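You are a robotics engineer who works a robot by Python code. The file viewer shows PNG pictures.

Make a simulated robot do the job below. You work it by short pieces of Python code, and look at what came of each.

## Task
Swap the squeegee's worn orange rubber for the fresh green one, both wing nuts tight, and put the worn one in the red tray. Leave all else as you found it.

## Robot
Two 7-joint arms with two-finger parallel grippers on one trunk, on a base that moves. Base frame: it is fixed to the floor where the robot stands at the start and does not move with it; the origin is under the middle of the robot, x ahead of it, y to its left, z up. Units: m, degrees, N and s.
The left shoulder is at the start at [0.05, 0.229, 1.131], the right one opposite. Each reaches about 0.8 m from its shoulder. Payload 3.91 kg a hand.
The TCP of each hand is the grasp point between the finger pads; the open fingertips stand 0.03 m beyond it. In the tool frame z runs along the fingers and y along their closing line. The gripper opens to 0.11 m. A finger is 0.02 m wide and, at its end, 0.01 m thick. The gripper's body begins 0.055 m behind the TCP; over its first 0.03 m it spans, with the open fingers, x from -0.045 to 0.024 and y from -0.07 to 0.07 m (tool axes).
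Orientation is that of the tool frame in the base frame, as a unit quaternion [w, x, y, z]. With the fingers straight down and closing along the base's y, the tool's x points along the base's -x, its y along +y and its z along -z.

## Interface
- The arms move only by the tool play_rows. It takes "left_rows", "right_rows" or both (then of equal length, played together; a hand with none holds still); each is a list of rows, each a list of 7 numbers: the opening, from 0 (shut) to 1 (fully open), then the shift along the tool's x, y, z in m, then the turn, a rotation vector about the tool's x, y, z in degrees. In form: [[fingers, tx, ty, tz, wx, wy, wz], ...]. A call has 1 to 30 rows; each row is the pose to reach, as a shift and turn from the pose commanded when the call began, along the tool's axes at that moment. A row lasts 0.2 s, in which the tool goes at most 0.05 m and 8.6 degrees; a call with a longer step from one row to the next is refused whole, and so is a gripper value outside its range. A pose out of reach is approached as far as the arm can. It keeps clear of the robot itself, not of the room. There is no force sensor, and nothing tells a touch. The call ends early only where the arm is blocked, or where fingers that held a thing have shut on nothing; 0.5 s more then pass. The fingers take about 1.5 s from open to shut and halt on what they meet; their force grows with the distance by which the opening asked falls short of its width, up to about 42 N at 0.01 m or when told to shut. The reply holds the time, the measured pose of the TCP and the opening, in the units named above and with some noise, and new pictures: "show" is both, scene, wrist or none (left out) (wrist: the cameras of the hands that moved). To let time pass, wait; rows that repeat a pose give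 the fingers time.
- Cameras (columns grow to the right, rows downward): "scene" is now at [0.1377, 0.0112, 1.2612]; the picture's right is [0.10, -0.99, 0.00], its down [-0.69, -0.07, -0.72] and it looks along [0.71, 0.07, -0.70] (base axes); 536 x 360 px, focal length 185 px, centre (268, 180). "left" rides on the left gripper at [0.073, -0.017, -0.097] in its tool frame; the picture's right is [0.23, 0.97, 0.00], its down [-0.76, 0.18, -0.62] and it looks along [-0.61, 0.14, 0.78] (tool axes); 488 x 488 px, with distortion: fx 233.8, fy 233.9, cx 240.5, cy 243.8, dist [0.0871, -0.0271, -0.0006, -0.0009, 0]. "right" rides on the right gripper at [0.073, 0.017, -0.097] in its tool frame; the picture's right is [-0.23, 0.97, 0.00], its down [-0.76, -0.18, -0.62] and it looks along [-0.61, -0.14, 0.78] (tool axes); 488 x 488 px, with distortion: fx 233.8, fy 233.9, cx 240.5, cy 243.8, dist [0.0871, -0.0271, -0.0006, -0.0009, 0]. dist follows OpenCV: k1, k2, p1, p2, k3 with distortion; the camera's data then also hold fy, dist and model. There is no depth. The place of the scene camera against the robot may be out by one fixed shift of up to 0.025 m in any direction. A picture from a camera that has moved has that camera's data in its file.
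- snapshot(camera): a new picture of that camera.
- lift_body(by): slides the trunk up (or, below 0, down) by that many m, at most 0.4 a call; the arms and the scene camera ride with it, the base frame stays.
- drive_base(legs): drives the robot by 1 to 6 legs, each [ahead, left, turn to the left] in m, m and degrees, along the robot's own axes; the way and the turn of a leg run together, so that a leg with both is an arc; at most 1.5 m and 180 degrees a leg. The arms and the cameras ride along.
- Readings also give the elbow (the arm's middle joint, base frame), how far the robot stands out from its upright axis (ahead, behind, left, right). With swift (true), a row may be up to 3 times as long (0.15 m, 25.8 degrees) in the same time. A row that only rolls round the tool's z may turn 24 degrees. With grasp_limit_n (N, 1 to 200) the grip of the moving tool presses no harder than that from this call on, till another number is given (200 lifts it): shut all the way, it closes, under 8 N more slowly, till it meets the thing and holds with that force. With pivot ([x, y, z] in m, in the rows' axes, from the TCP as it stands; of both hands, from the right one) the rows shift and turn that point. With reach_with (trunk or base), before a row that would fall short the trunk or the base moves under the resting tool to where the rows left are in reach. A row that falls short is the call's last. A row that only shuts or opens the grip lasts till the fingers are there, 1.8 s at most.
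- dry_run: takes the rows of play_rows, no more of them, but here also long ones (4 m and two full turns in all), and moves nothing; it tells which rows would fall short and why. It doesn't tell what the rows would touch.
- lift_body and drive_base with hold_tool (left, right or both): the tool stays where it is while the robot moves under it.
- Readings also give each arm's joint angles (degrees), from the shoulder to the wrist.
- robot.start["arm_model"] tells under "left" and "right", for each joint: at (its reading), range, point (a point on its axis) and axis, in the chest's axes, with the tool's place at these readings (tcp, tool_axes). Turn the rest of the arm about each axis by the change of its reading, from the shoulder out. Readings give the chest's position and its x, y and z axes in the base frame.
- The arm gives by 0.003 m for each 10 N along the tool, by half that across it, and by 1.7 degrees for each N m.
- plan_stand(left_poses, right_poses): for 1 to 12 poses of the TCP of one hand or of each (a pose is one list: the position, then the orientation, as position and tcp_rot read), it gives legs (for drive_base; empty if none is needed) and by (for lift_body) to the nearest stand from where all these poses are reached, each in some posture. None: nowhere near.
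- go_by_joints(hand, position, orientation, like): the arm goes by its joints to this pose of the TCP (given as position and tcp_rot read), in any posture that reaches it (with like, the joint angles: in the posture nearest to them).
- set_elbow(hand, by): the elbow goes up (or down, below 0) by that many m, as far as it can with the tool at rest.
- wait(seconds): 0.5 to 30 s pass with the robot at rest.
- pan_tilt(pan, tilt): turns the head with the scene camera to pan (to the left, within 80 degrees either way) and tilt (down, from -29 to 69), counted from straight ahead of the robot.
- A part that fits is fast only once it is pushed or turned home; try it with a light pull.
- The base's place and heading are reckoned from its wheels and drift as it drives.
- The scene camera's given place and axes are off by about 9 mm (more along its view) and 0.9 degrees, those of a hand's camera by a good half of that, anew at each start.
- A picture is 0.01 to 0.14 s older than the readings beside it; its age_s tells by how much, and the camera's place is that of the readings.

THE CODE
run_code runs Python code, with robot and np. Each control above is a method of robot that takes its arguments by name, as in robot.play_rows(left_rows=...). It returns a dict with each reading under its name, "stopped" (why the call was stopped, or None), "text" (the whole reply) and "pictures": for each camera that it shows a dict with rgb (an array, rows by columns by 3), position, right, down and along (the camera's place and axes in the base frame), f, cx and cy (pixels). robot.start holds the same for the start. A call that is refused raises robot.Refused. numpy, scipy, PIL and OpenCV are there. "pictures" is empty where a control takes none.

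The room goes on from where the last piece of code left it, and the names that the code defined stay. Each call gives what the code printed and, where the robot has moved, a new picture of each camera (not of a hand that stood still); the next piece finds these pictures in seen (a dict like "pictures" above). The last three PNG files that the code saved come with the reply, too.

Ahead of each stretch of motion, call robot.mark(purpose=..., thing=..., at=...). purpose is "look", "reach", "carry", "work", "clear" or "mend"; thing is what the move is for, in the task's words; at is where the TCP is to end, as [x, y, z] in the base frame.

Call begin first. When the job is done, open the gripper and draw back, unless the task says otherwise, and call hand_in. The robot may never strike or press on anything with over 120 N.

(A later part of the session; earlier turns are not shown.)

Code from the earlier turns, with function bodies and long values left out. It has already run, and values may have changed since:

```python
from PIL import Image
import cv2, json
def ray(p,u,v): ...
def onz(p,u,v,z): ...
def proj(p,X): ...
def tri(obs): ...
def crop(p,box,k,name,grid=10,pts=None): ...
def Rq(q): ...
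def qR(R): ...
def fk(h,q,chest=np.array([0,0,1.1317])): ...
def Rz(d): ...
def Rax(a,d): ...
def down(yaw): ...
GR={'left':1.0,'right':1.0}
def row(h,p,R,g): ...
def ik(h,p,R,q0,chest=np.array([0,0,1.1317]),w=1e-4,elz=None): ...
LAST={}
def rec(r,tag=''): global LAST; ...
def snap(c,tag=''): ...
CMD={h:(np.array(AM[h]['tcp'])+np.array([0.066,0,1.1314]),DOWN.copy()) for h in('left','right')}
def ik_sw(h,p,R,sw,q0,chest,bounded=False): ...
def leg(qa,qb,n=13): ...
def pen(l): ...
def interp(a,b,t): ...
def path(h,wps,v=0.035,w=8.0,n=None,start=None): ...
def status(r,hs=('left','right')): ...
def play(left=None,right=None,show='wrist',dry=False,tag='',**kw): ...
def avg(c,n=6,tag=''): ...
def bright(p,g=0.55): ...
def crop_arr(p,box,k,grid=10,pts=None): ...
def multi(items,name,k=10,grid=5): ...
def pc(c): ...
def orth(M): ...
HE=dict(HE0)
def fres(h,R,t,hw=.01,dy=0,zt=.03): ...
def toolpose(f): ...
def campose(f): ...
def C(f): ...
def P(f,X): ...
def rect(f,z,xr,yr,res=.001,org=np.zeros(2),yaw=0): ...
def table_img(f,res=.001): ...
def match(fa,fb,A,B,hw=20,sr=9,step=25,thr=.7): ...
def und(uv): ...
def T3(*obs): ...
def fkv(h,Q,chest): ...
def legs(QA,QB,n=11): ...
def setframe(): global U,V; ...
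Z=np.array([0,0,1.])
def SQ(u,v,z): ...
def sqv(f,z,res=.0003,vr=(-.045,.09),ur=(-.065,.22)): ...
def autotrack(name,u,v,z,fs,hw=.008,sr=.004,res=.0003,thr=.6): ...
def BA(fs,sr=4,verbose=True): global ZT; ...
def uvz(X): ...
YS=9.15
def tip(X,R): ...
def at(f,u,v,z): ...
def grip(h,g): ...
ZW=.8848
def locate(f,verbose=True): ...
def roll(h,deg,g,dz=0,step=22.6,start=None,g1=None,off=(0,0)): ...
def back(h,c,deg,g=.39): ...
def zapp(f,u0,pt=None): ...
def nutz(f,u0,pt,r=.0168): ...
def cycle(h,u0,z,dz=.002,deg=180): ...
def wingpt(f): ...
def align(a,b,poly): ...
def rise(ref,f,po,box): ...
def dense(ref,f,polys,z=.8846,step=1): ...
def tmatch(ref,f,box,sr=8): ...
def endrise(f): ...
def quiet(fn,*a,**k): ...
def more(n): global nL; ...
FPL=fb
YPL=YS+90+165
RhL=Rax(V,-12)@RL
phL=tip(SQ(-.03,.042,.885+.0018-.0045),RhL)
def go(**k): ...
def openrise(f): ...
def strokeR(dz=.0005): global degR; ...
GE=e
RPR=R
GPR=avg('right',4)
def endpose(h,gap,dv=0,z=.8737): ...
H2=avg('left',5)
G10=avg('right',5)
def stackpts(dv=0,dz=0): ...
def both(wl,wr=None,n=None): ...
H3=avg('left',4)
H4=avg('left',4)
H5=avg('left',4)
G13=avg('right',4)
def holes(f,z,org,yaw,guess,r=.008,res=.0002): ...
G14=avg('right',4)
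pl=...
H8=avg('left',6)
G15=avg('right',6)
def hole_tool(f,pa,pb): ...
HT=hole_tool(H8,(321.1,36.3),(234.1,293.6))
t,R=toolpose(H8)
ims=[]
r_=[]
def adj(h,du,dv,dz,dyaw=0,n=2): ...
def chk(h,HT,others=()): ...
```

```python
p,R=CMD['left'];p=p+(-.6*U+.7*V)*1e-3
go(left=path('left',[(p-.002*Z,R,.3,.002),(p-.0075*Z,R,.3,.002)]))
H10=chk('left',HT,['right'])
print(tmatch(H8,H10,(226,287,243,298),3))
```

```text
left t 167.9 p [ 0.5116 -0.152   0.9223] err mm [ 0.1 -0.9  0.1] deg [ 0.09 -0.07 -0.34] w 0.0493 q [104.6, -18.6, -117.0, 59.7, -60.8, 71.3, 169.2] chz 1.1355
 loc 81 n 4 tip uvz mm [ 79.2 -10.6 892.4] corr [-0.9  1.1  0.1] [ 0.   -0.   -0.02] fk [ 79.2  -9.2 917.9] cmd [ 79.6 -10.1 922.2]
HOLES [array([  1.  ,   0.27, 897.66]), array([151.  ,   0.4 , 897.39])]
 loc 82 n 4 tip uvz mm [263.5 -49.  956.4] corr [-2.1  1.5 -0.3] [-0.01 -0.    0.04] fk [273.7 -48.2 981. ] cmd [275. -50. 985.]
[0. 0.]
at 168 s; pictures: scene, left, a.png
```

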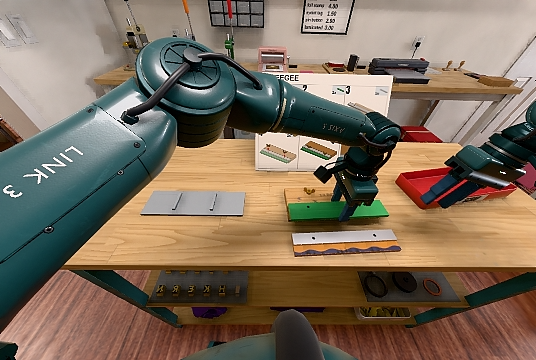

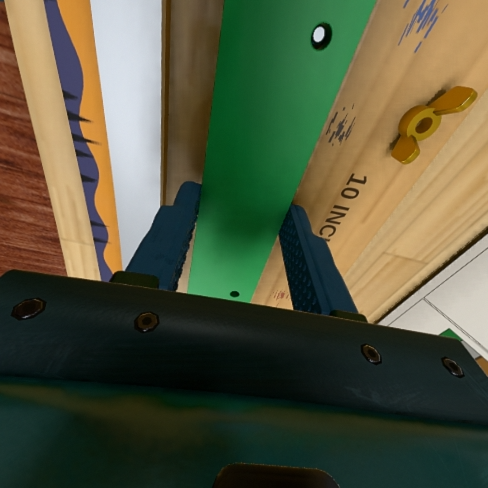

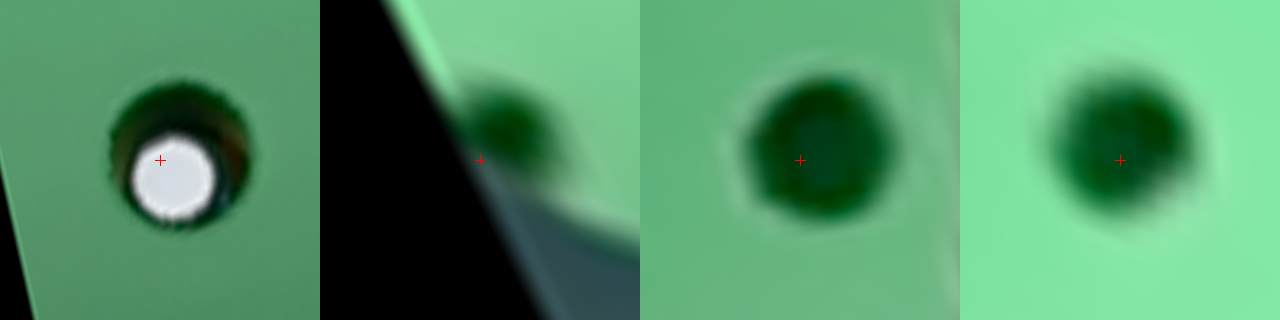

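```python
adj('left',-.4,0,-6.8,0,3)
f=avg('left',3);locate(f)
robot.mark(purpose='clear',thing='fresh green rubber',at=CMD['left'][0].tolist())
play(left=grip('left',.55),show=None)
H11=avg('left',6);G16=avg('right',6);locate(H11);locate(G16)
pts=[SQ(u,v,z) for u in(-.05,0,.05,.1,.15,.2) for v,z in((-.036,.8777),(-.036,.8687))]+[SQ(u,0,z) for u in (0,.15) for z in(.8777,.8922)]
crop(G16,(260,90,488,250),6,'a.png',20,P(G16,pts))
Image.fromarray(sqv(H11,.8777,vr=(-.05,.04))).save('b.png')
```

```text
left t 169.0 p [ 0.5136 -0.1506  0.9162] err mm [2.2 0.1 0.8] deg [ 0.09 -0.07 -0.34] w 0.0493 q [103.9, -18.7, -117.4, 59.6, -61.1, 70.7, 169.2] chz 1.1355
 loc 83 n 4 tip uvz mm [ 78.8 -10.3 886.2] corr [-1.6  0.7  0.5] [ 0.   -0.01 -0.04] fk [ 79.3  -9.2 911.6] cmd [ 79.2 -10.1 915.4]
left t 169.5 p [ 0.5137 -0.1506  0.9161] err mm [2.3 0.1 0.7] deg [ 0.09 -0.07 -0.34] w 0.0602 q [103.9, -18.8, -117.5, 59.6, -61.1, 70.7, 169.2] chz 1.1355
 loc 84 n 3 tip uvz mm [ 78.9 -10.2 885.8] corr [-1.6  0.7  0.1] [ 0.   -0.   -0.03] fk [ 79.4  -9.6 911.1] cmd [ 79.2 -10.1 915.4]
 loc 85 n 4 tip uvz mm [263.2 -49.1 956.5] corr [-2.2  1.6 -0.2] [-0.02  0.    0.02] fk [273.7 -48.2 981. ] cmd [275. -50. 985.]
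at 170 s; pictures: scene, left, a.png, b.png
```

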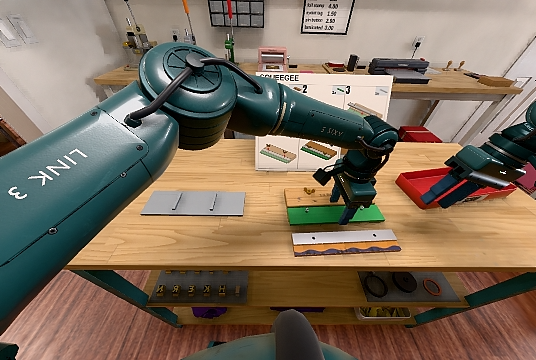

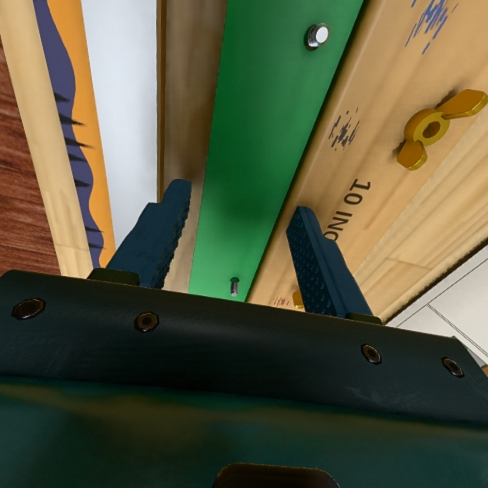

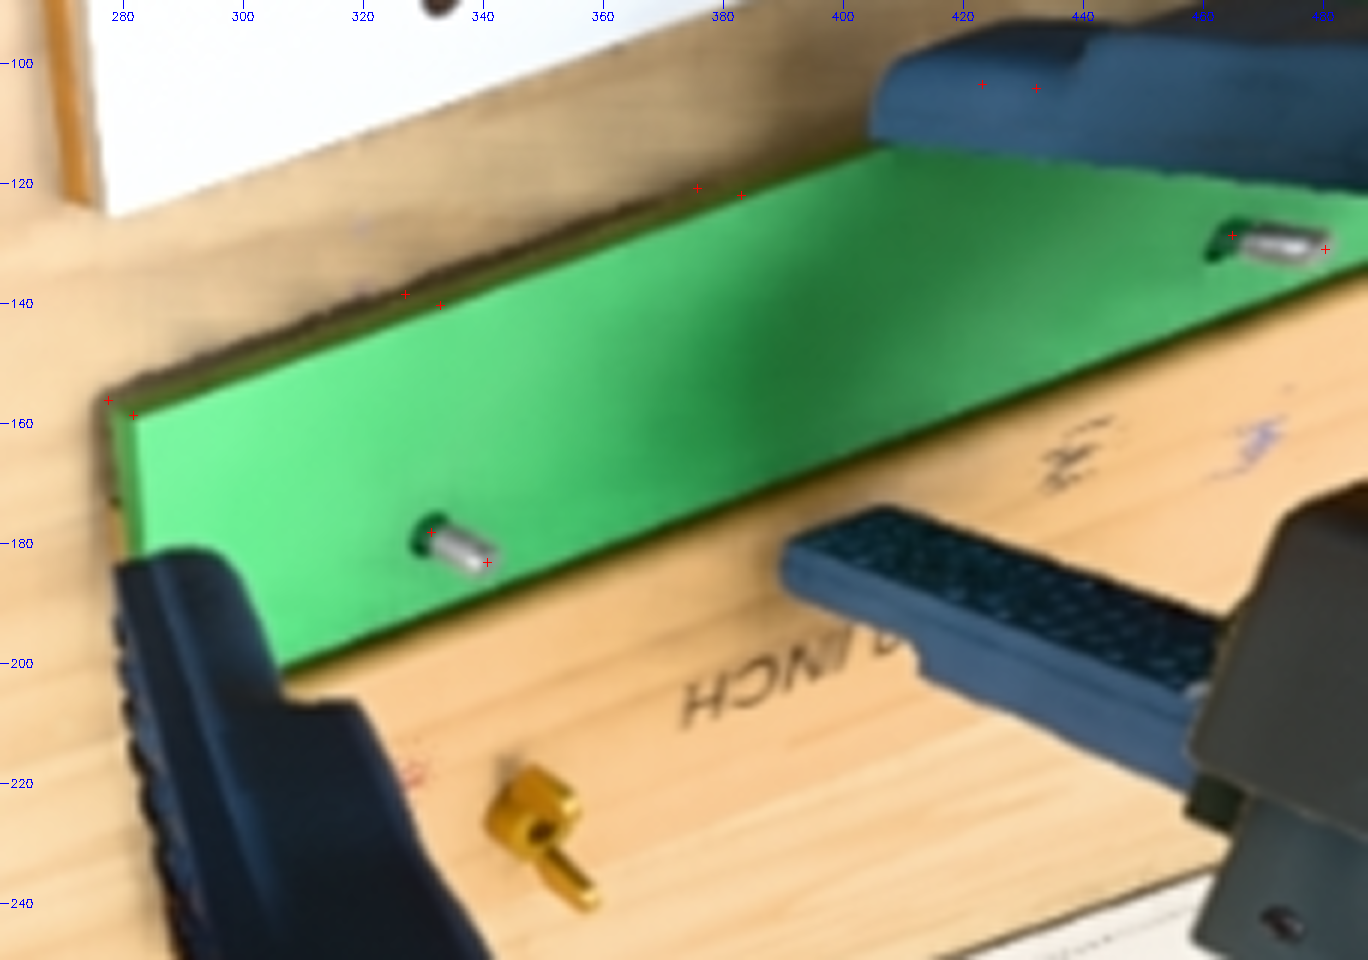

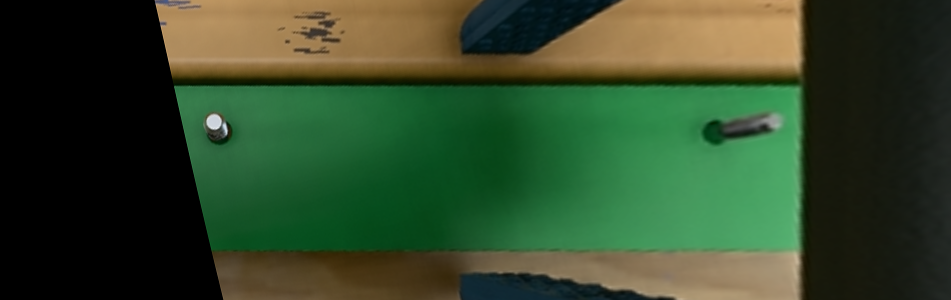

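```python
OFF=np.array([.0019,-.001,0])
hr=uvz(at(G14,334.2,86.8,.8757));print(hr,uvz(at(H5,256.2,198.3,.8757)-OFF),uvz(at(G13,252.7,208.8,.8757)-OFF))
print([uvz(at(H11,u,v,.8757)) for u,v in((155.5,10),(157.5,190))])
Image.fromarray(np.vstack([sqv(f,.8757,vr=(-.12,-.05)) for f in(H11,H8,G14)])).save('b.png')
PS=SQ(.078,hr[1],.8757-.0042+.03)+OFF*.3;RS=down(YS-90)
robot.mark(purpose='reach',thing='clamping strip',at=PS.tolist())
p,R=CMD['left']
pl=path('left',[(p+.03*Z-.005*U,R,.55,.02),(SQ(-.13,.025,.995),down(YPL),.55)],v=.04)
pr=path('right',[(SQ(.2,-.065,.975),Rax(V,10)@down(YS-40),.42),(PS+.02*Z+.004*U,down(YS-86),.42),(PS,RS,.42,.008)])
print(len(pl),len(pr))
go(left=pl,right=pr)
G17=avg('right',5);H12=avg('left',4);locate(H12);locate(G17)
multi([(G17,(150,15,220,85)),(G17,(230,265,300,335))],'a.png',9,10)
```

```text
[ 0.15   -0.076   0.8757] [ 0.0004 -0.0767  0.8757] [ 0.1494 -0.0773  0.8757]
[array([ 0.0075, -0.0619,  0.8757]), array([ 0.0844, -0.0614,  0.8757])]
7 14
left t 172.6 p [0.5165 0.0614 0.992 ] err mm [ 3.7 -0.  -3. ] deg [ 0.08 -0.09 -0.31] w 0.0602 q [118.2, 20.0, -116.9, 96.6, -64.5, 72.4, 150.1] chz 1.1345
right t 172.6 p [ 0.4473 -0.1597  0.9004] err mm [ 0.6  0.6 -1.1] deg [-0.17  0.15  0.34] w 0.0461 q [80.8, 46.5, -87.9, 119.9, -97.6, 89.4, -26.2] chz 1.1345
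 loc 87 n 3 tip uvz mm [-129.4   27.4  962.8] corr [-0.4  0.1  0. ] [-0.    0.   -0.01] fk [-130.2   27.8  990.6] cmd [-130.   25.  995.]
no marks
at 173 s; pictures: scene, right, left, b.png, a.png
```

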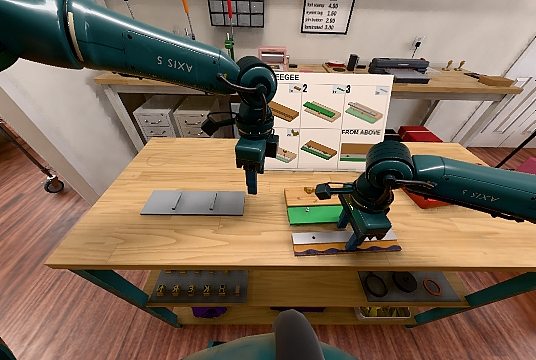

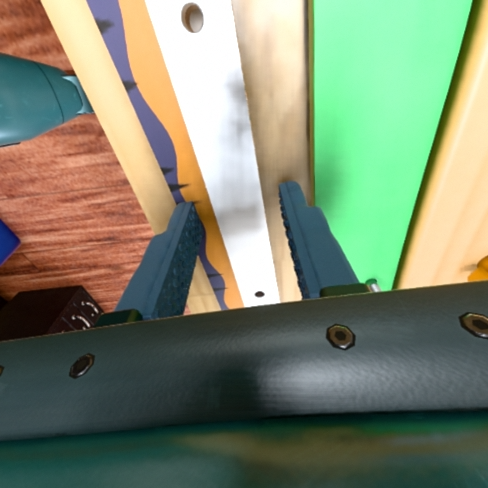

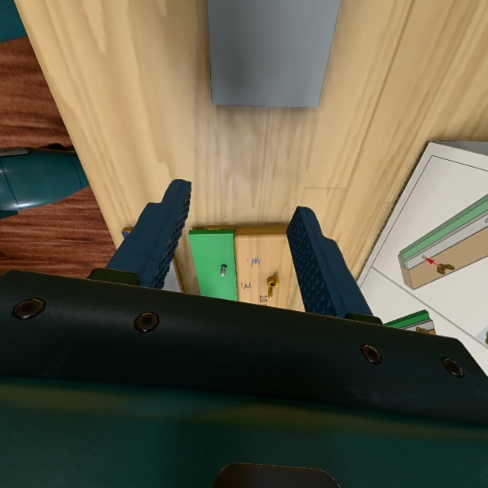

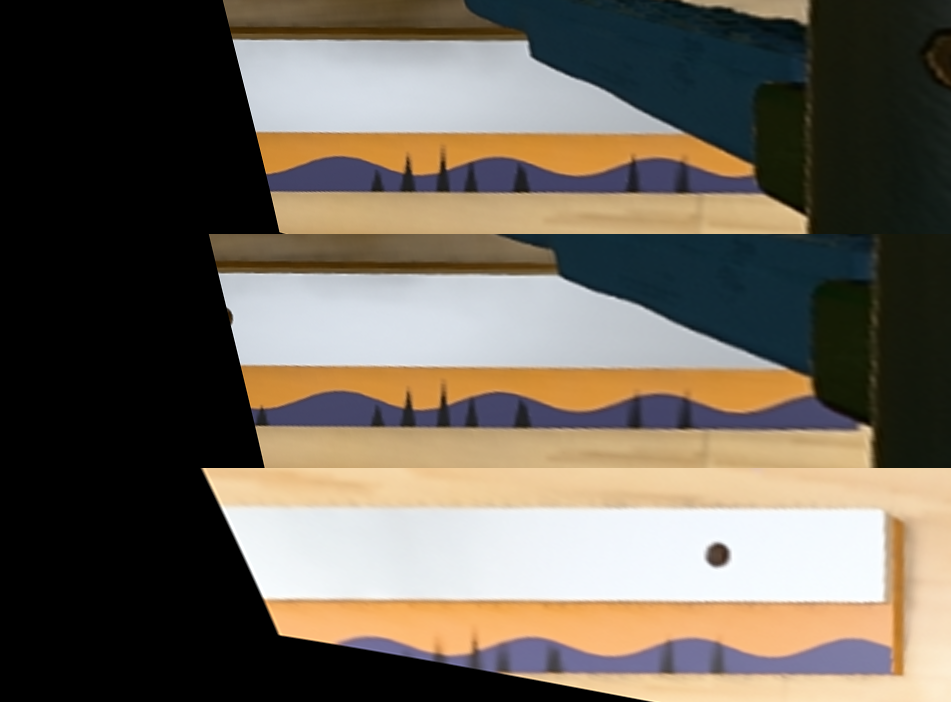

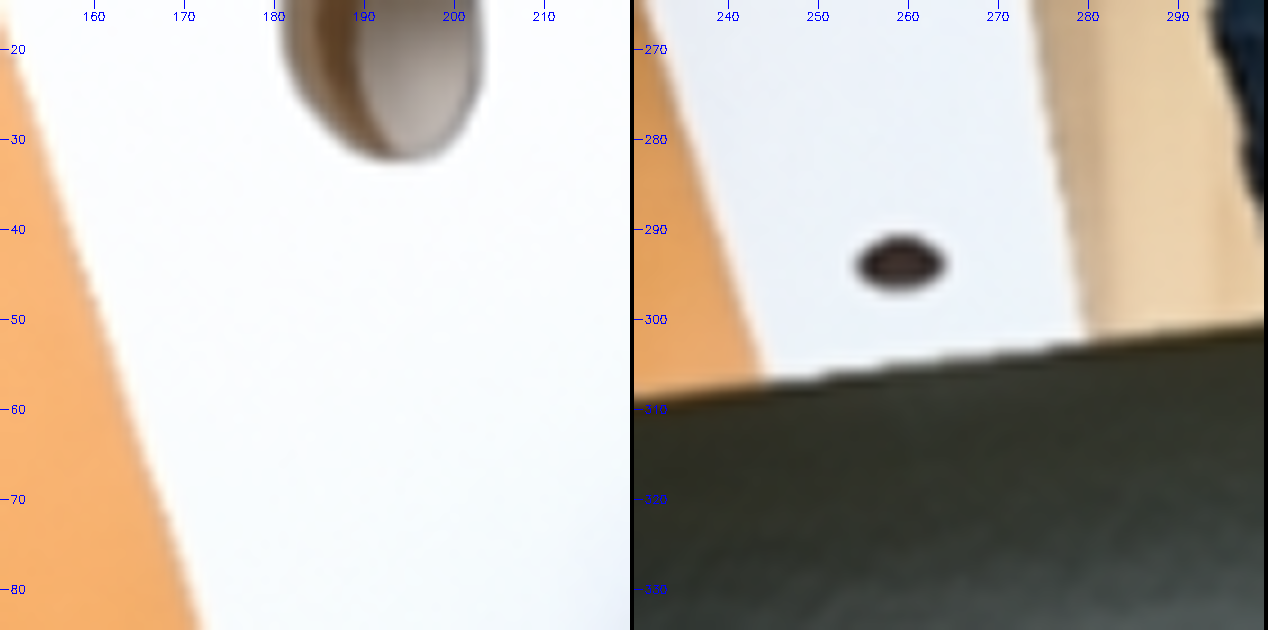

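```python
print(hole_tool(G17,(192,17.7),(259.2,293.7)))
crop(G17,(170,0,215,45),14,'a.png',5)
```

```text
[[ 0.0763  0.0011  0.0275]
 [-0.0737 -0.0001  0.0275]]
at 173 s; pictures: a.png
```

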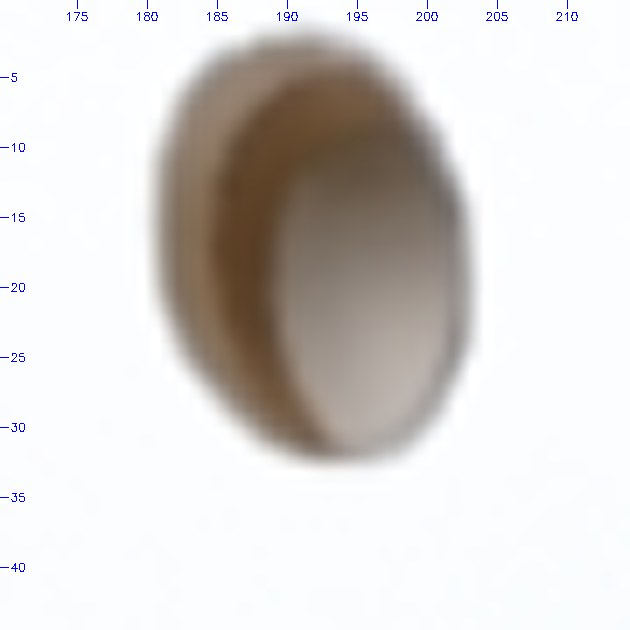

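```python
p,R=CMD['right'];p=p-.0015*Z+.0005*V+.0005*U;R=Rz(-.35)@R
go(right=[(p,R,.35),(p,R,.1)])
assert .024<LAST['right_grip_width']<.030
G18=avg('right',4)
PP=SQ(.0768,0,.9305)+OFF*.5
robot.mark(purpose='carry',thing='clamping strip',at=SQ(.077,0,.916).tolist())
R2=down(YS-90-.2)
go(right=path('right',[(p+.012*Z,R,.1,.006),(p+.032*Z+.015*V,R2,.1,.02),(PP+.007*Z-.008*V,R2,.1,.022),(PP,R2,.1,.006)]))
G19=avg('right',6);locate(G19);H13=avg('left',5);locate(H13)
print(tmatch(G18,G19,(250,287,270,299),3))
multi([(G19,(170,0,215,45),P(G19,[SQ(0,0,.8922)])),(G19,(237,270,282,315),P(G19,[SQ(.15,0,.8922)]))],'a.png',14,5)
```

```text
right t 173.3 p [ 0.4479 -0.1594  0.8997] err mm [ 0.6  1.3 -0.3] deg [-0.1   0.24  0.12] w 0.0273 q [80.6, 46.6, -87.9, 119.6, -97.8, 89.2, -25.9] chz 1.1345
right t 175.4 p [ 0.524  -0.1466  0.9311] err mm [2.  0.6 0.6] deg [-0.1   0.24 -0.03] w 0.0273 q [84.4, 38.2, -85.0, 101.8, -93.9, 92.6, -35.7] chz 1.1345
 loc 89 n 4 tip uvz mm [ 76.8   1.  901.3] corr [-1.6 -0.  -0.1] [ 0.    0.   -0.07] fk [ 76.8   2.  928.9] cmd [ 77.4   0.9 930.5]
 loc 90 n 3 tip uvz mm [-129.4   27.4  962.8] corr [-0.3  0.  -0. ] [ 0.    0.   -0.02] fk [-130.2   27.8  990.6] cmd [-130.   25.  995.]
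[0. 0.]
at 175 s; pictures: scene, right, a.png
```

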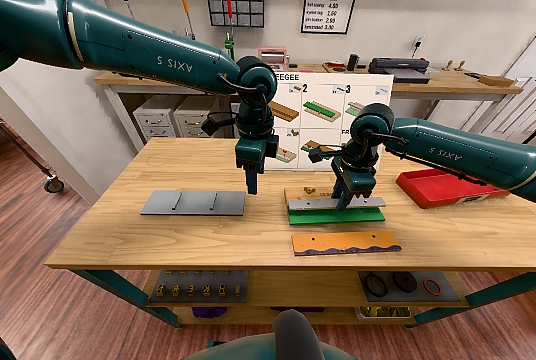

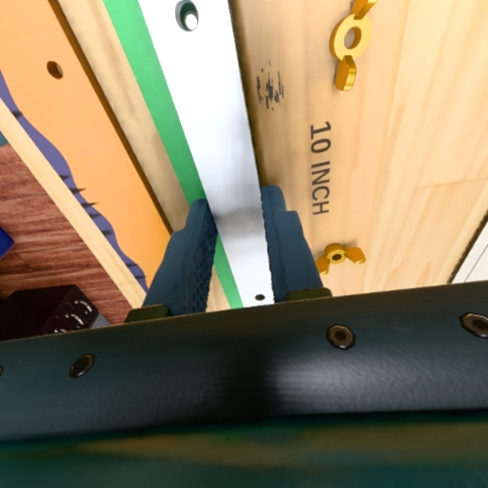

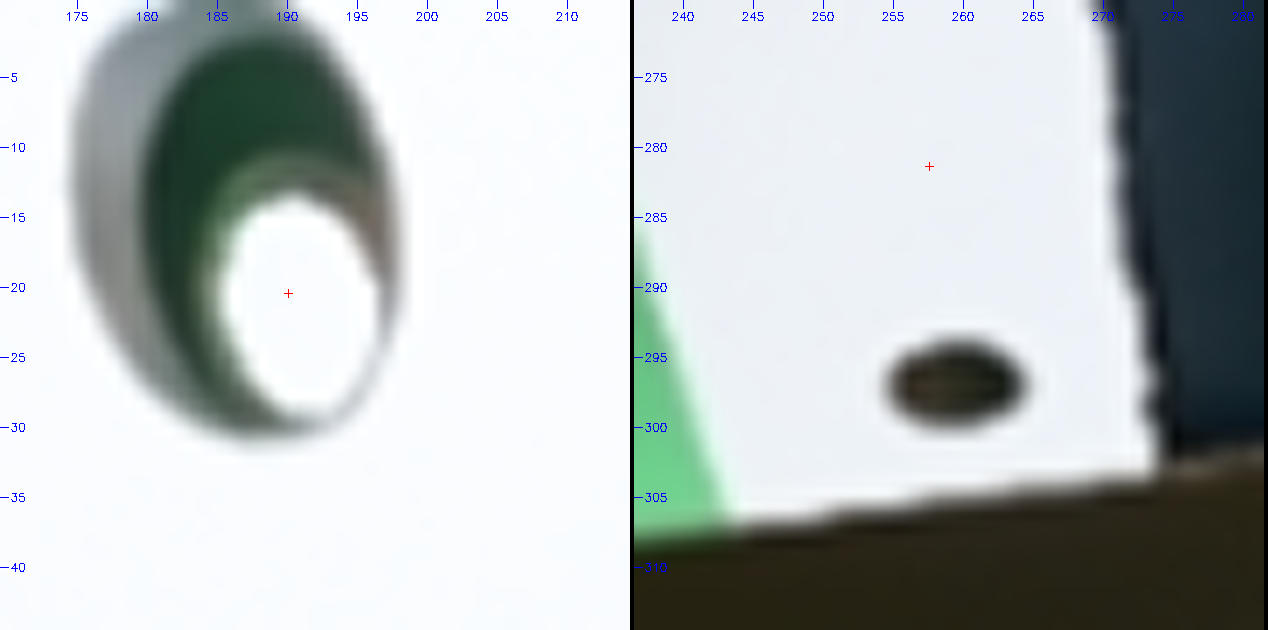

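```python
HS=hole_tool(G19,(186.4,15),(259.5,297));print(HS)
t,R=toolpose(G19);print([(uvz(t+R@x)*1e3).round(2) for x in HS],uvz(at(G19,191,21.3,.8922))*1e3)
# right stud as seen by the same camera/posture earlier
print(uvz(at(G17,377.5,289,.8922))*1e3)
Image.fromarray(np.vstack([sqv(G19,(t+R@HS[0])[2],vr=(-.04,.04)),sqv(G19,ZW,vr=(-.04,.09)),sqv(H13,(t+R@HS[0])[2],vr=(-.04,.04))])).save('b.png')
```

```text
[[ 0.0769  0.      0.0239]
 [-0.0731  0.      0.0239]]
[array([ -0.08,   1.43, 907.29]), array([149.92,   0.65, 907.58])] [  0.2869   0.2526 892.2   ]
[135.9422  -2.6101 892.2   ]
at 175 s; pictures: b.png
```

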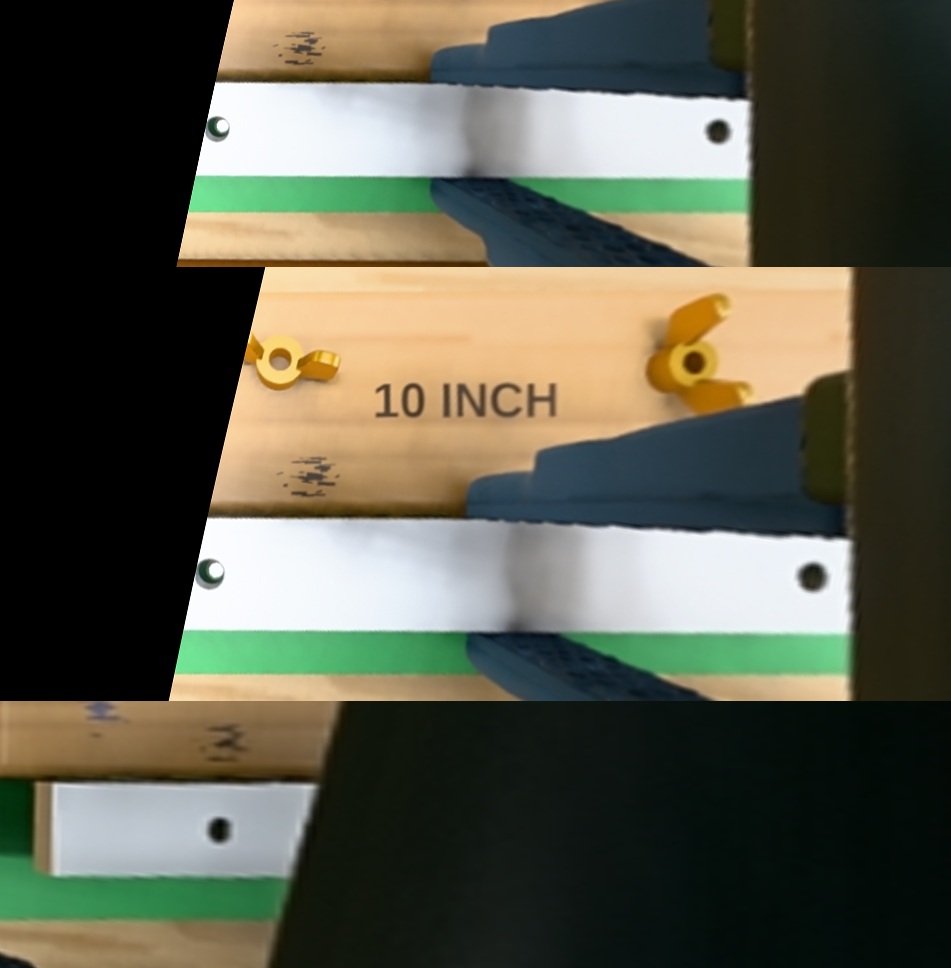

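```python
adj('right',.3,-1.05,-7,.12,3)
G20=chk('right',HS,['left'])
```

```text
right t 176.4 p [ 0.5221 -0.1457  0.9229] err mm [ 1.1  2.  -0.6] deg [-0.1   0.24 -0.15] w 0.0273 q [83.6, 38.4, -85.4, 102.2, -94.7, 91.8, -35.5] chz 1.1345
 loc 91 n 4 tip uvz mm [ 76.7  -1.  893.8] corr [-1.8  0.1  0.1] [ 0.    0.   -0.09] fk [ 76.6   0.3 921.2] cmd [ 77.7  -0.2 923.5]
HOLES [array([ -0.21,  -0.6 , 899.69]), array([149.79,  -1.4 , 900.04])]
 loc 92 n 3 tip uvz mm [-129.4   27.3  962.8] corr [-0.4  0.  -0. ] [-0.    0.   -0.01] fk [-130.2   27.8  990.6] cmd [-130.   25.  995.]
at 176 s; pictures: scene, right, a.png
```

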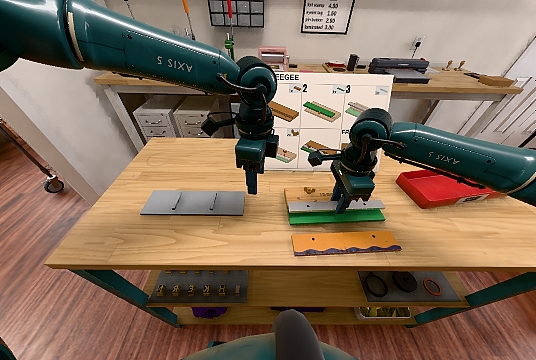

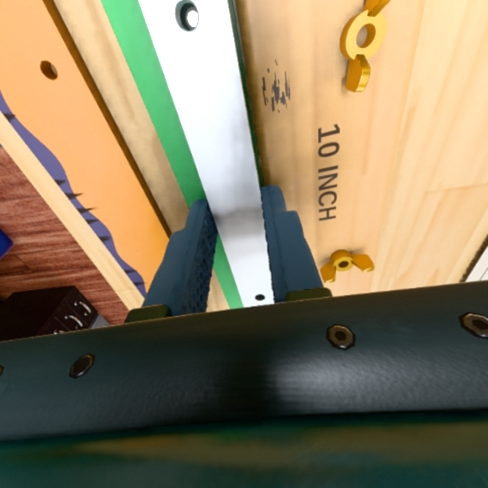

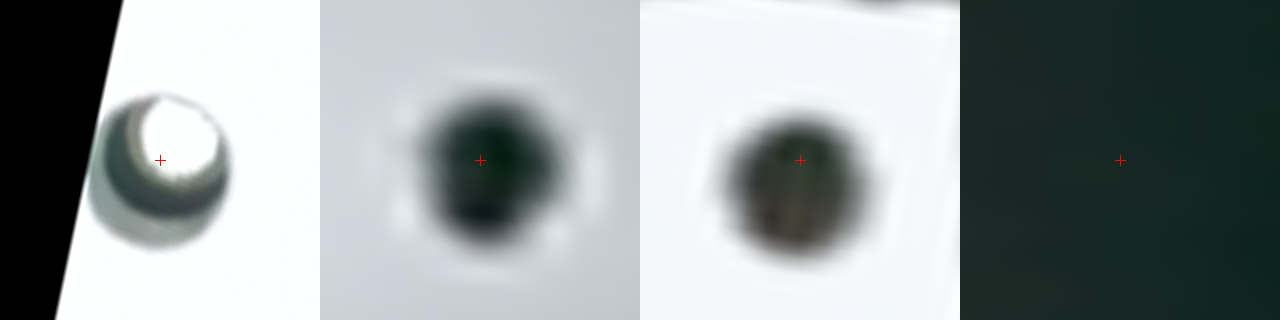

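```python
p,R=CMD['right'];p=p+(.3*U+.8*V)*1e-3;R=Rz(.2)@R
go(right=[(p-.0007*Z,R,.1),(p-.0025*Z,R,.1),(p-.0048*Z,R,.1)])
G21=chk('right',HS,['left']);print(tmatch(G19,G21,(250,290,268,301),3))
```

```text
right t 177.3 p [ 0.5233 -0.147   0.9185] err mm [ 1.5  0.9 -0.2] deg [-0.1   0.24 -0.35] w 0.0273 q [83.2, 38.4, -85.7, 102.0, -95.2, 91.4, -35.7] chz 1.1345
 loc 93 n 4 tip uvz mm [ 77.4  -0.1 889.4] corr [-1.7  0.3  0.8] [ 0.   -0.01 -0.08] fk [ 77.5   0.9 916.6] cmd [ 78.    0.6 918.7]
HOLES [array([  0.53,   0.3 , 895.3 ]), array([150.52,  -0.41, 895.62])]
 loc 94 n 3 tip uvz mm [-129.4   27.4  962.8] corr [-0.4  0.  -0. ] [-0.    0.   -0.01] fk [-130.2   27.8  990.6] cmd [-130.   25.  995.]
[0.  0.2]
at 177 s; pictures: scene, right, a.png
```

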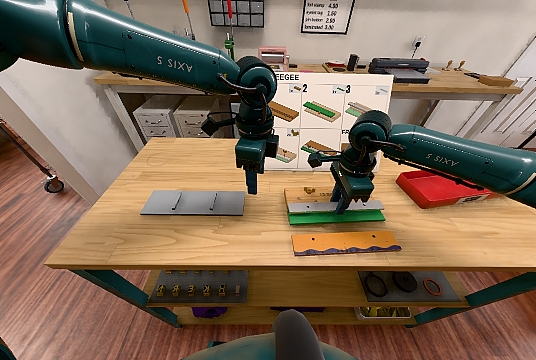

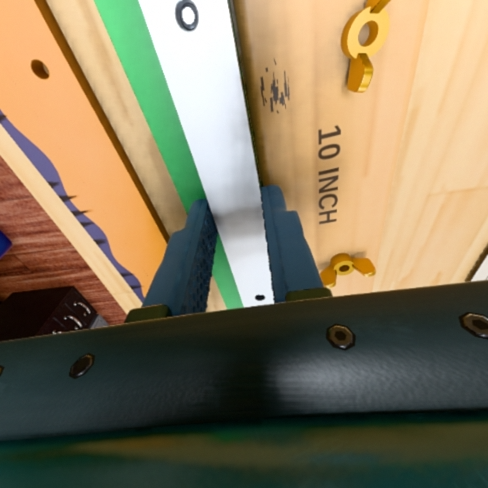

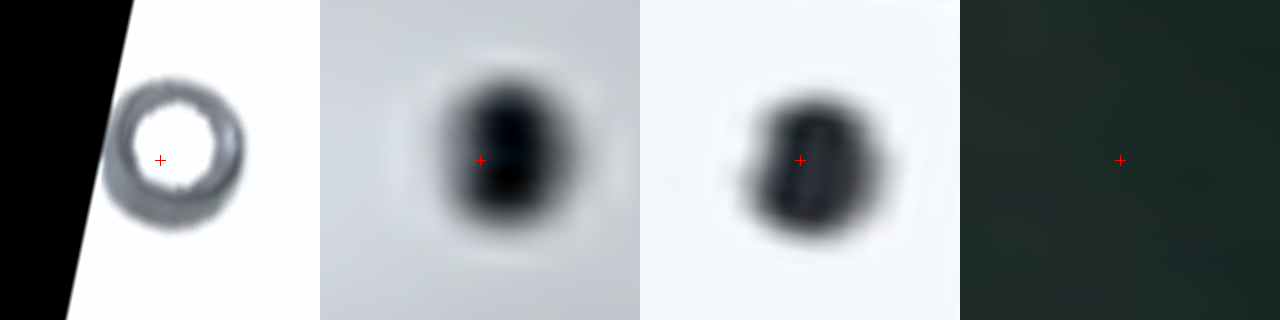

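```python
adj('right',0,0,-3.7,0,2)
f=avg('right',3);locate(f);print(tmatch(G19,f,(250,290,268,301),3))
robot.mark(purpose='clear',thing='clamping strip',at=CMD['right'][0].tolist())
play(right=grip('right',.34),show=None)
G22=avg('right',6);H14=avg('left',6);locate(G22);locate(H14)
Image.fromarray(np.vstack([sqv(G22,.8837,vr=(-.045,.085)),sqv(H14,.8837,vr=(-.045,.085))])).save('b.png')
```

```text
right t 178.1 p [ 0.5225 -0.1491  0.9146] err mm [ 0.7 -1.2 -0.4] deg [-0.1   0.24 -0.35] w 0.0273 q [82.7, 38.4, -85.9, 101.9, -95.6, 90.9, -35.8] chz 1.1345
 loc 95 n 4 tip uvz mm [ 77.6  -0.1 884.9] corr [-1.   0.5  0.2] [ 0.   -0.   -0.08] fk [ 77.4   0.9 911.9] cmd [ 78.    0.6 915. ]
[-0.4 -0.2]
right t 178.7 p [ 0.5225 -0.1491  0.9146] err mm [ 0.7 -1.2 -0.4] deg [-0.19  0.31  0.22] w 0.0372 q [82.7, 38.4, -85.9, 101.8, -95.6, 90.9, -36.3] chz 1.1345
 loc 96 n 4 tip uvz mm [ 77.7  -0.  884.6] corr [-1.1  1.1 -0.2] [ 0.   0.  -0.1] fk [ 77.7   1.3 911.8] cmd [ 78.    0.6 915. ]
 loc 97 n 3 tip uvz mm [-129.5   27.4  962.9] corr [-0.5  0.1  0. ] [-0.    0.   -0.02] fk [-130.2   27.8  990.6] cmd [-130.   25.  995.]
at 179 s; pictures: scene, right, b.png
```

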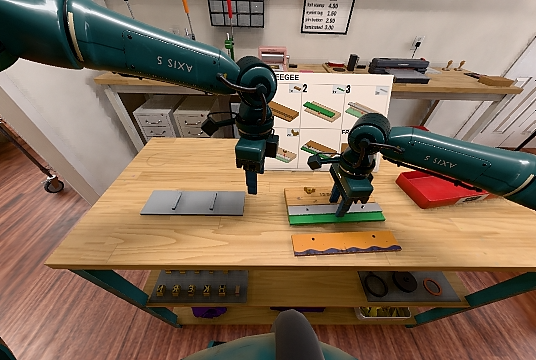

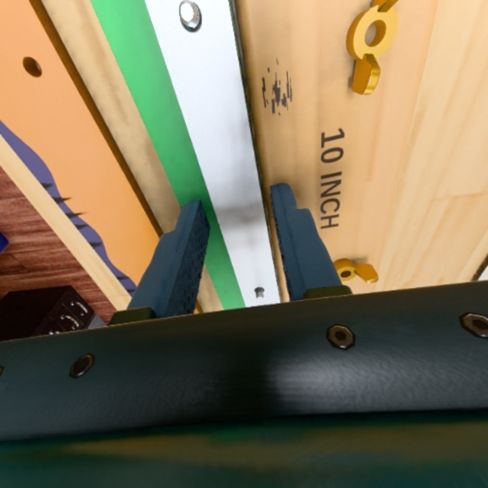

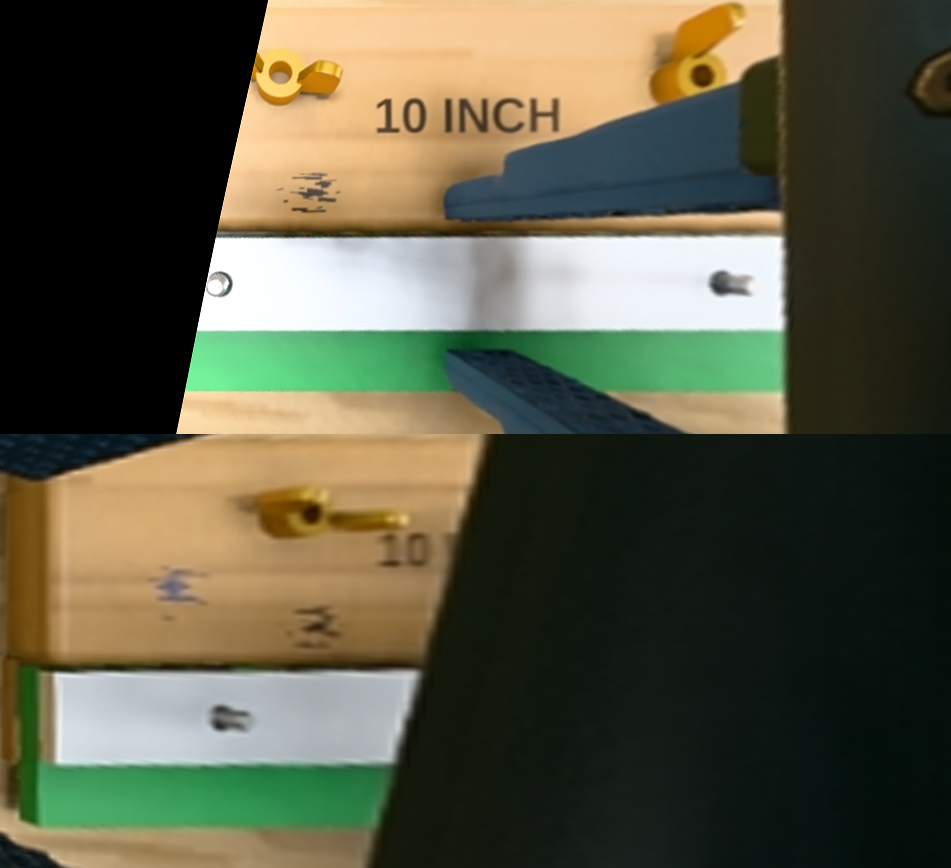

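```python
def tiles(fs,u,v,z,r=.012,res=.0001):
    o=[]
    for g in fs:
        a=rect(bright(g,.7),z,(-r,r),(-r,r),res,SQ(u,v,0),YS)[0].copy();c=int(round(r/res));cv2.drawMarker(a,(c,c),(255,0,0),cv2.MARKER_CROSS,10,1);cv2.circle(a,(c,c),int(.0033/res),(0,0,255),1);o.append(a)
    return np.hstack(o)
Image.fromarray(np.vstack([tiles([FPL,H2,H11,G19,G22],.0185,.0603,.8928),tiles([GPR,H4,G10,G19,G20],.135,.058,.8928)])).save('a.png')
```

```text
at 179 s; pictures: a.png
```

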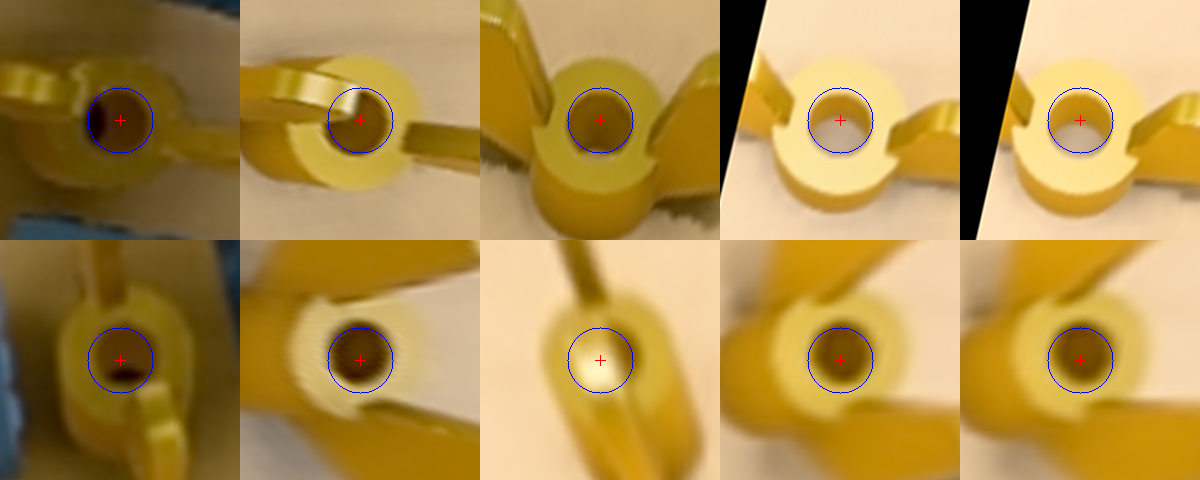

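```python
OFR=np.array([.0010,-.0003,0])
PNR=SQ(.1352,.0587,.9243)+OFR+.0005*V
robot.mark(purpose='reach',thing='right wing nut',at=PNR.tolist())
p,R=CMD['right']
pr=path('right',[(p+.02*Z,Rz(6)@R,.34,.02),(SQ(.10,.025,.95),down(YS-90+45),.3),(PNR+.016*Z,Rz(-8)@RPR,.25),(PNR,RPR,.25,.008)],w=8.4)
pl=path('left',[(phL+.04*Z-.02*U,RhL,.2,.012),(phL+.008*Z,RhL,.2,.012),(phL,RhL,.2,.004)],n=len(pr))
go(left=pl,right=pr)
G23=avg('right',6);locate(G23)
t,R=toolpose(G23)
crop(bright(G23,.7),(205,165,275,245),10,'a.png',10,P(G23,[SQ(.1352,.0587,.8928),t+R[:,2]*(t[2]-.8928)]))
```

```text
left t 181.9 p [ 0.5486 -0.029   0.9151] err mm [ 4.1 -0.6  3.5] deg [-0.19  0.15 -0.2 ] w 0.0232 q [104.4, 10.0, -115.9, 84.4, -69.0, 57.3, 150.3] chz 1.1347
right t 181.9 p [ 0.5904 -0.1936  0.9235] err mm [ 0.7  1.7 -0.8] deg [0.11 0.02 0.09] w 0.0281 q [84.9, 37.6, -86.1, 85.2, -93.9, 90.4, -156.8] chz 1.1347
 loc 98 n 5 tip uvz mm [133.9  59.2 895.7] corr [-2.1 -0.1  1.5] [-0.01 -0.   -0.21] fk [134.6  60.9 920.3] cmd [135.7  60.1 924.3]
at 182 s; pictures: scene, right, left, a.png
```

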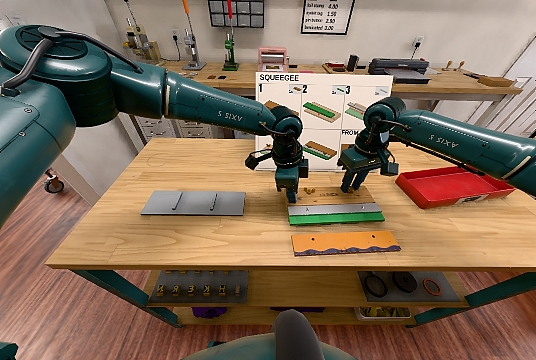

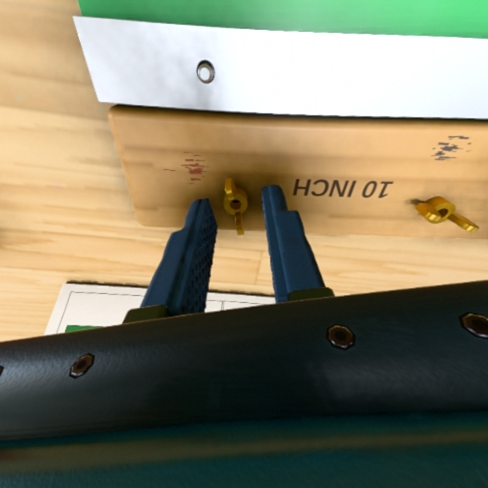

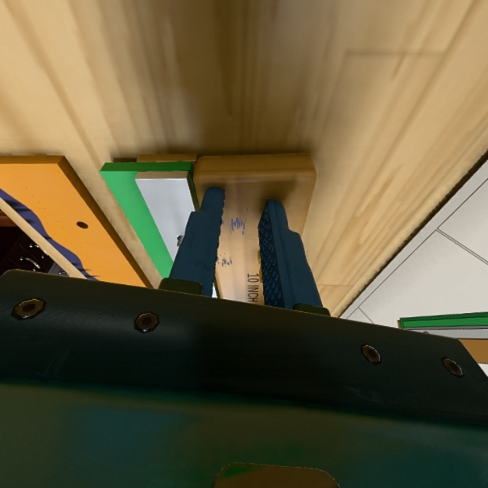

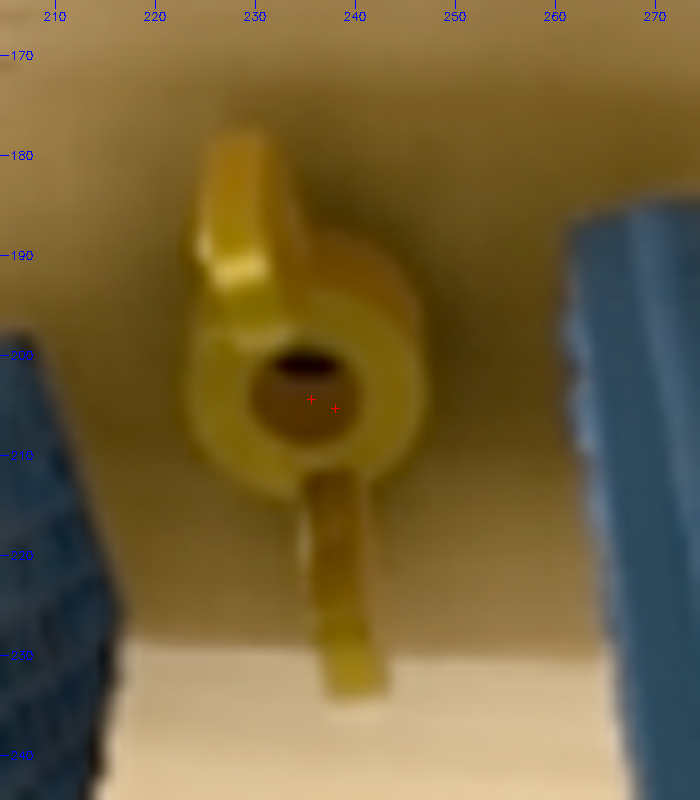

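```python
X=at(G23,235,204,.8928);d=X-(t+R[:,2]*(t[2]-.8928));print(uvz(X),d, 'stud',uvz(at(G23,205.3,72.3,.8922)))
p=CMD['right'][0]+d*.9-.0004*Z;R=CMD['right'][1]
go(right=[(p,R,.2)])
G24=avg('right',5);locate(G24);print(tmatch(G23,G24,(225,195,248,215),5))
go(right=[(p,R,0)])
G25=avg('right',5);locate(G25)
assert .0015<G25['w']<.0035
multi([(bright(x,.7),(205,165,275,245),P(x,[toolpose(x)[0]+toolpose(x)[1][:,2]*(toolpose(x)[0][2]-.8928)])) for x in(G24,G25)],'a.png',10,10)
Image.fromarray(tiles([GPR,G23,G24,G25],.15,0,.8922)).save('b.png')
```

```text
[0.1356 0.0584 0.8928] [-0.0005 -0.0019 -0.    ] stud [ 0.1493 -0.0001  0.8922]
right t 182.7 p [ 0.5902 -0.198   0.9225] err mm [ 0.9 -1.1 -1.4] deg [0.11 0.02 0.09] w 0.0225 q [84.8, 38.0, -86.1, 85.5, -93.9, 90.4, -156.8] chz 1.1345
 loc 99 n 4 tip uvz mm [135.9  57.7 894.5] corr [-2.3  0.8  0.8] [-0.    0.   -0.08] fk [136.7  59.4 919.6] cmd [137.2  59.4 923.9]
[3.2 3.5]
right t 183.5 p [ 0.5897 -0.198   0.923 ] err mm [ 0.4 -1.1 -0.9] deg [0.11 0.02 0.09] w 0.0023 q [84.8, 38.1, -86.1, 85.7, -94.0, 90.4, -156.7] chz 1.1345
 loc 100 n 4 tip uvz mm [135.7  57.4 895.1] corr [-2.1  0.8  0.9] [ 0.    0.   -0.08] fk [136.9  59.  919.7] cmd [137.2  59.4 923.9]
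at 184 s; pictures: scene, right, a.png, b.png
```

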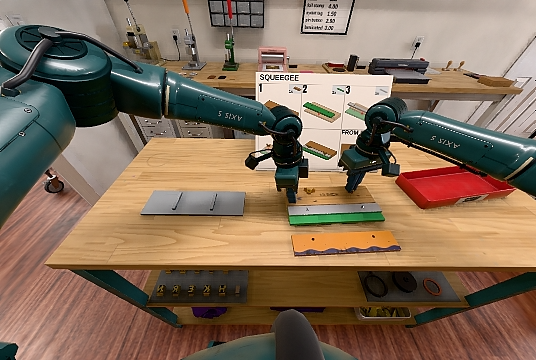

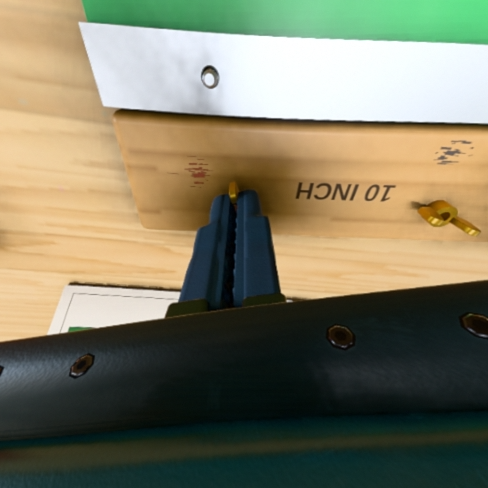

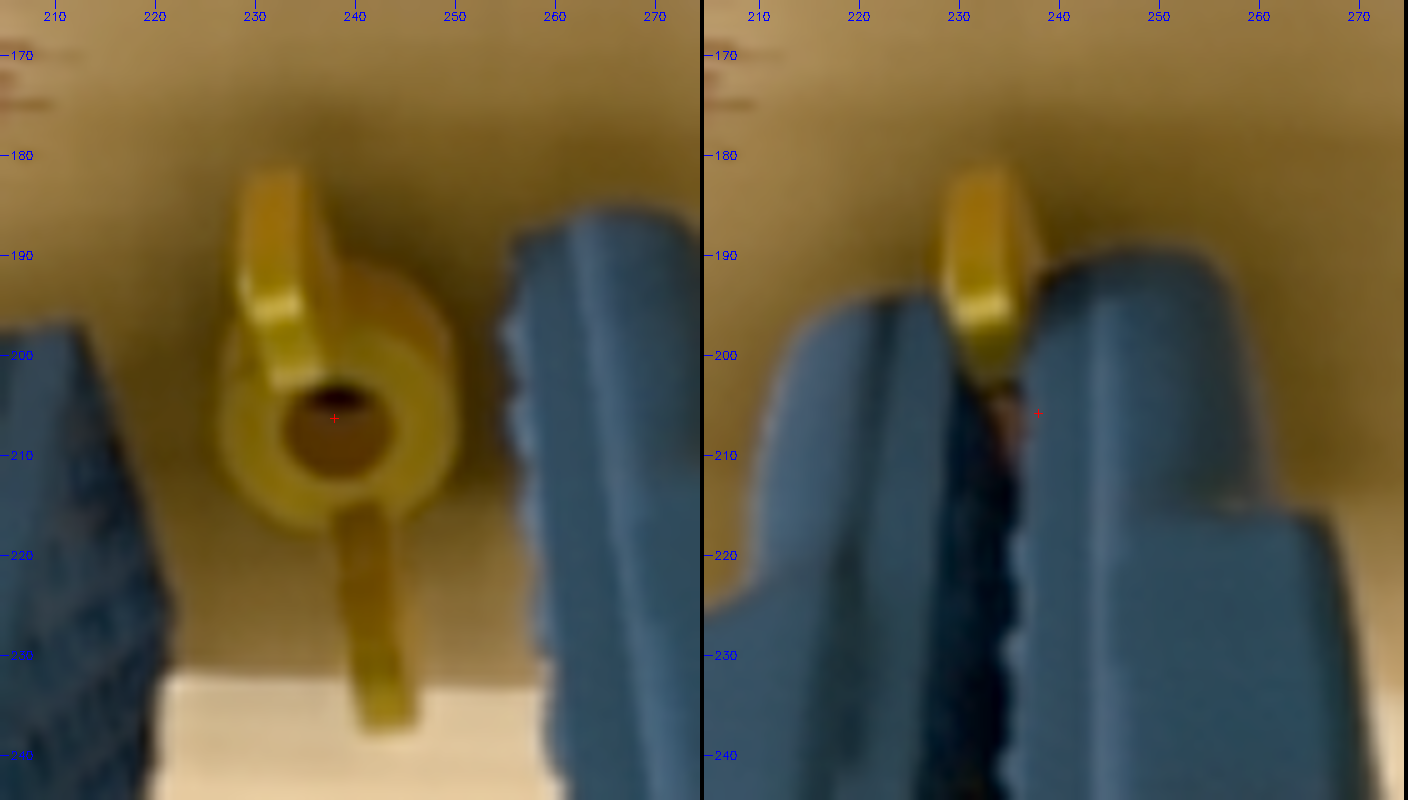

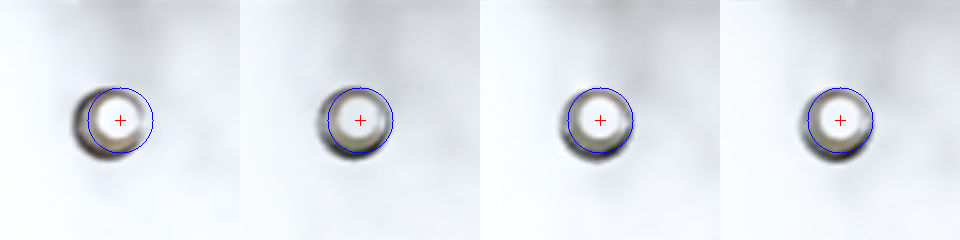

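```python
p,R=CMD['right'];T=SQ(.1510,.0015,p[2]+.009)
robot.mark(purpose='carry',thing='right wing nut',at=(T-.007*Z).tolist())
go(right=path('right',[(p+.008*Z-.002*V,R,0,.008),(p+.014*Z-.015*V+.004*U,R,0,.015),(T+.004*Z+.006*V-.0015*U,R,0,.02),(T,R,0,.004)]))
G26=avg('right',6);locate(G26)
print(tmatch(GE,G26,(227,184,237,203),4))
multi([(bright(x,.7),(205,160,275,230),P(x,[SQ(.1498,.0002,.8837),SQ(.1498,.0002,.8922)])) for x in(GE,G26)],'a.png',10,10)
```

```text
right t 185.0 p [ 0.533  -0.2194  0.9336] err mm [-1.3  0.3  0.7] deg [ 0.14 -0.09  0.09] w 0.0023 q [85.0, 48.2, -86.0, 101.1, -93.1, 90.8, -151.4] chz 1.1372
 loc 101 n 4 tip uvz mm [149.7   0.9 903.3] corr [-0.   0.1 -0.5] [-0.01  0.   -0.02] fk [150.7   1.6 926.7] cmd [151.    1.5 932.9]
[0.5 0. ]
at 185 s; pictures: scene, right, a.png
```

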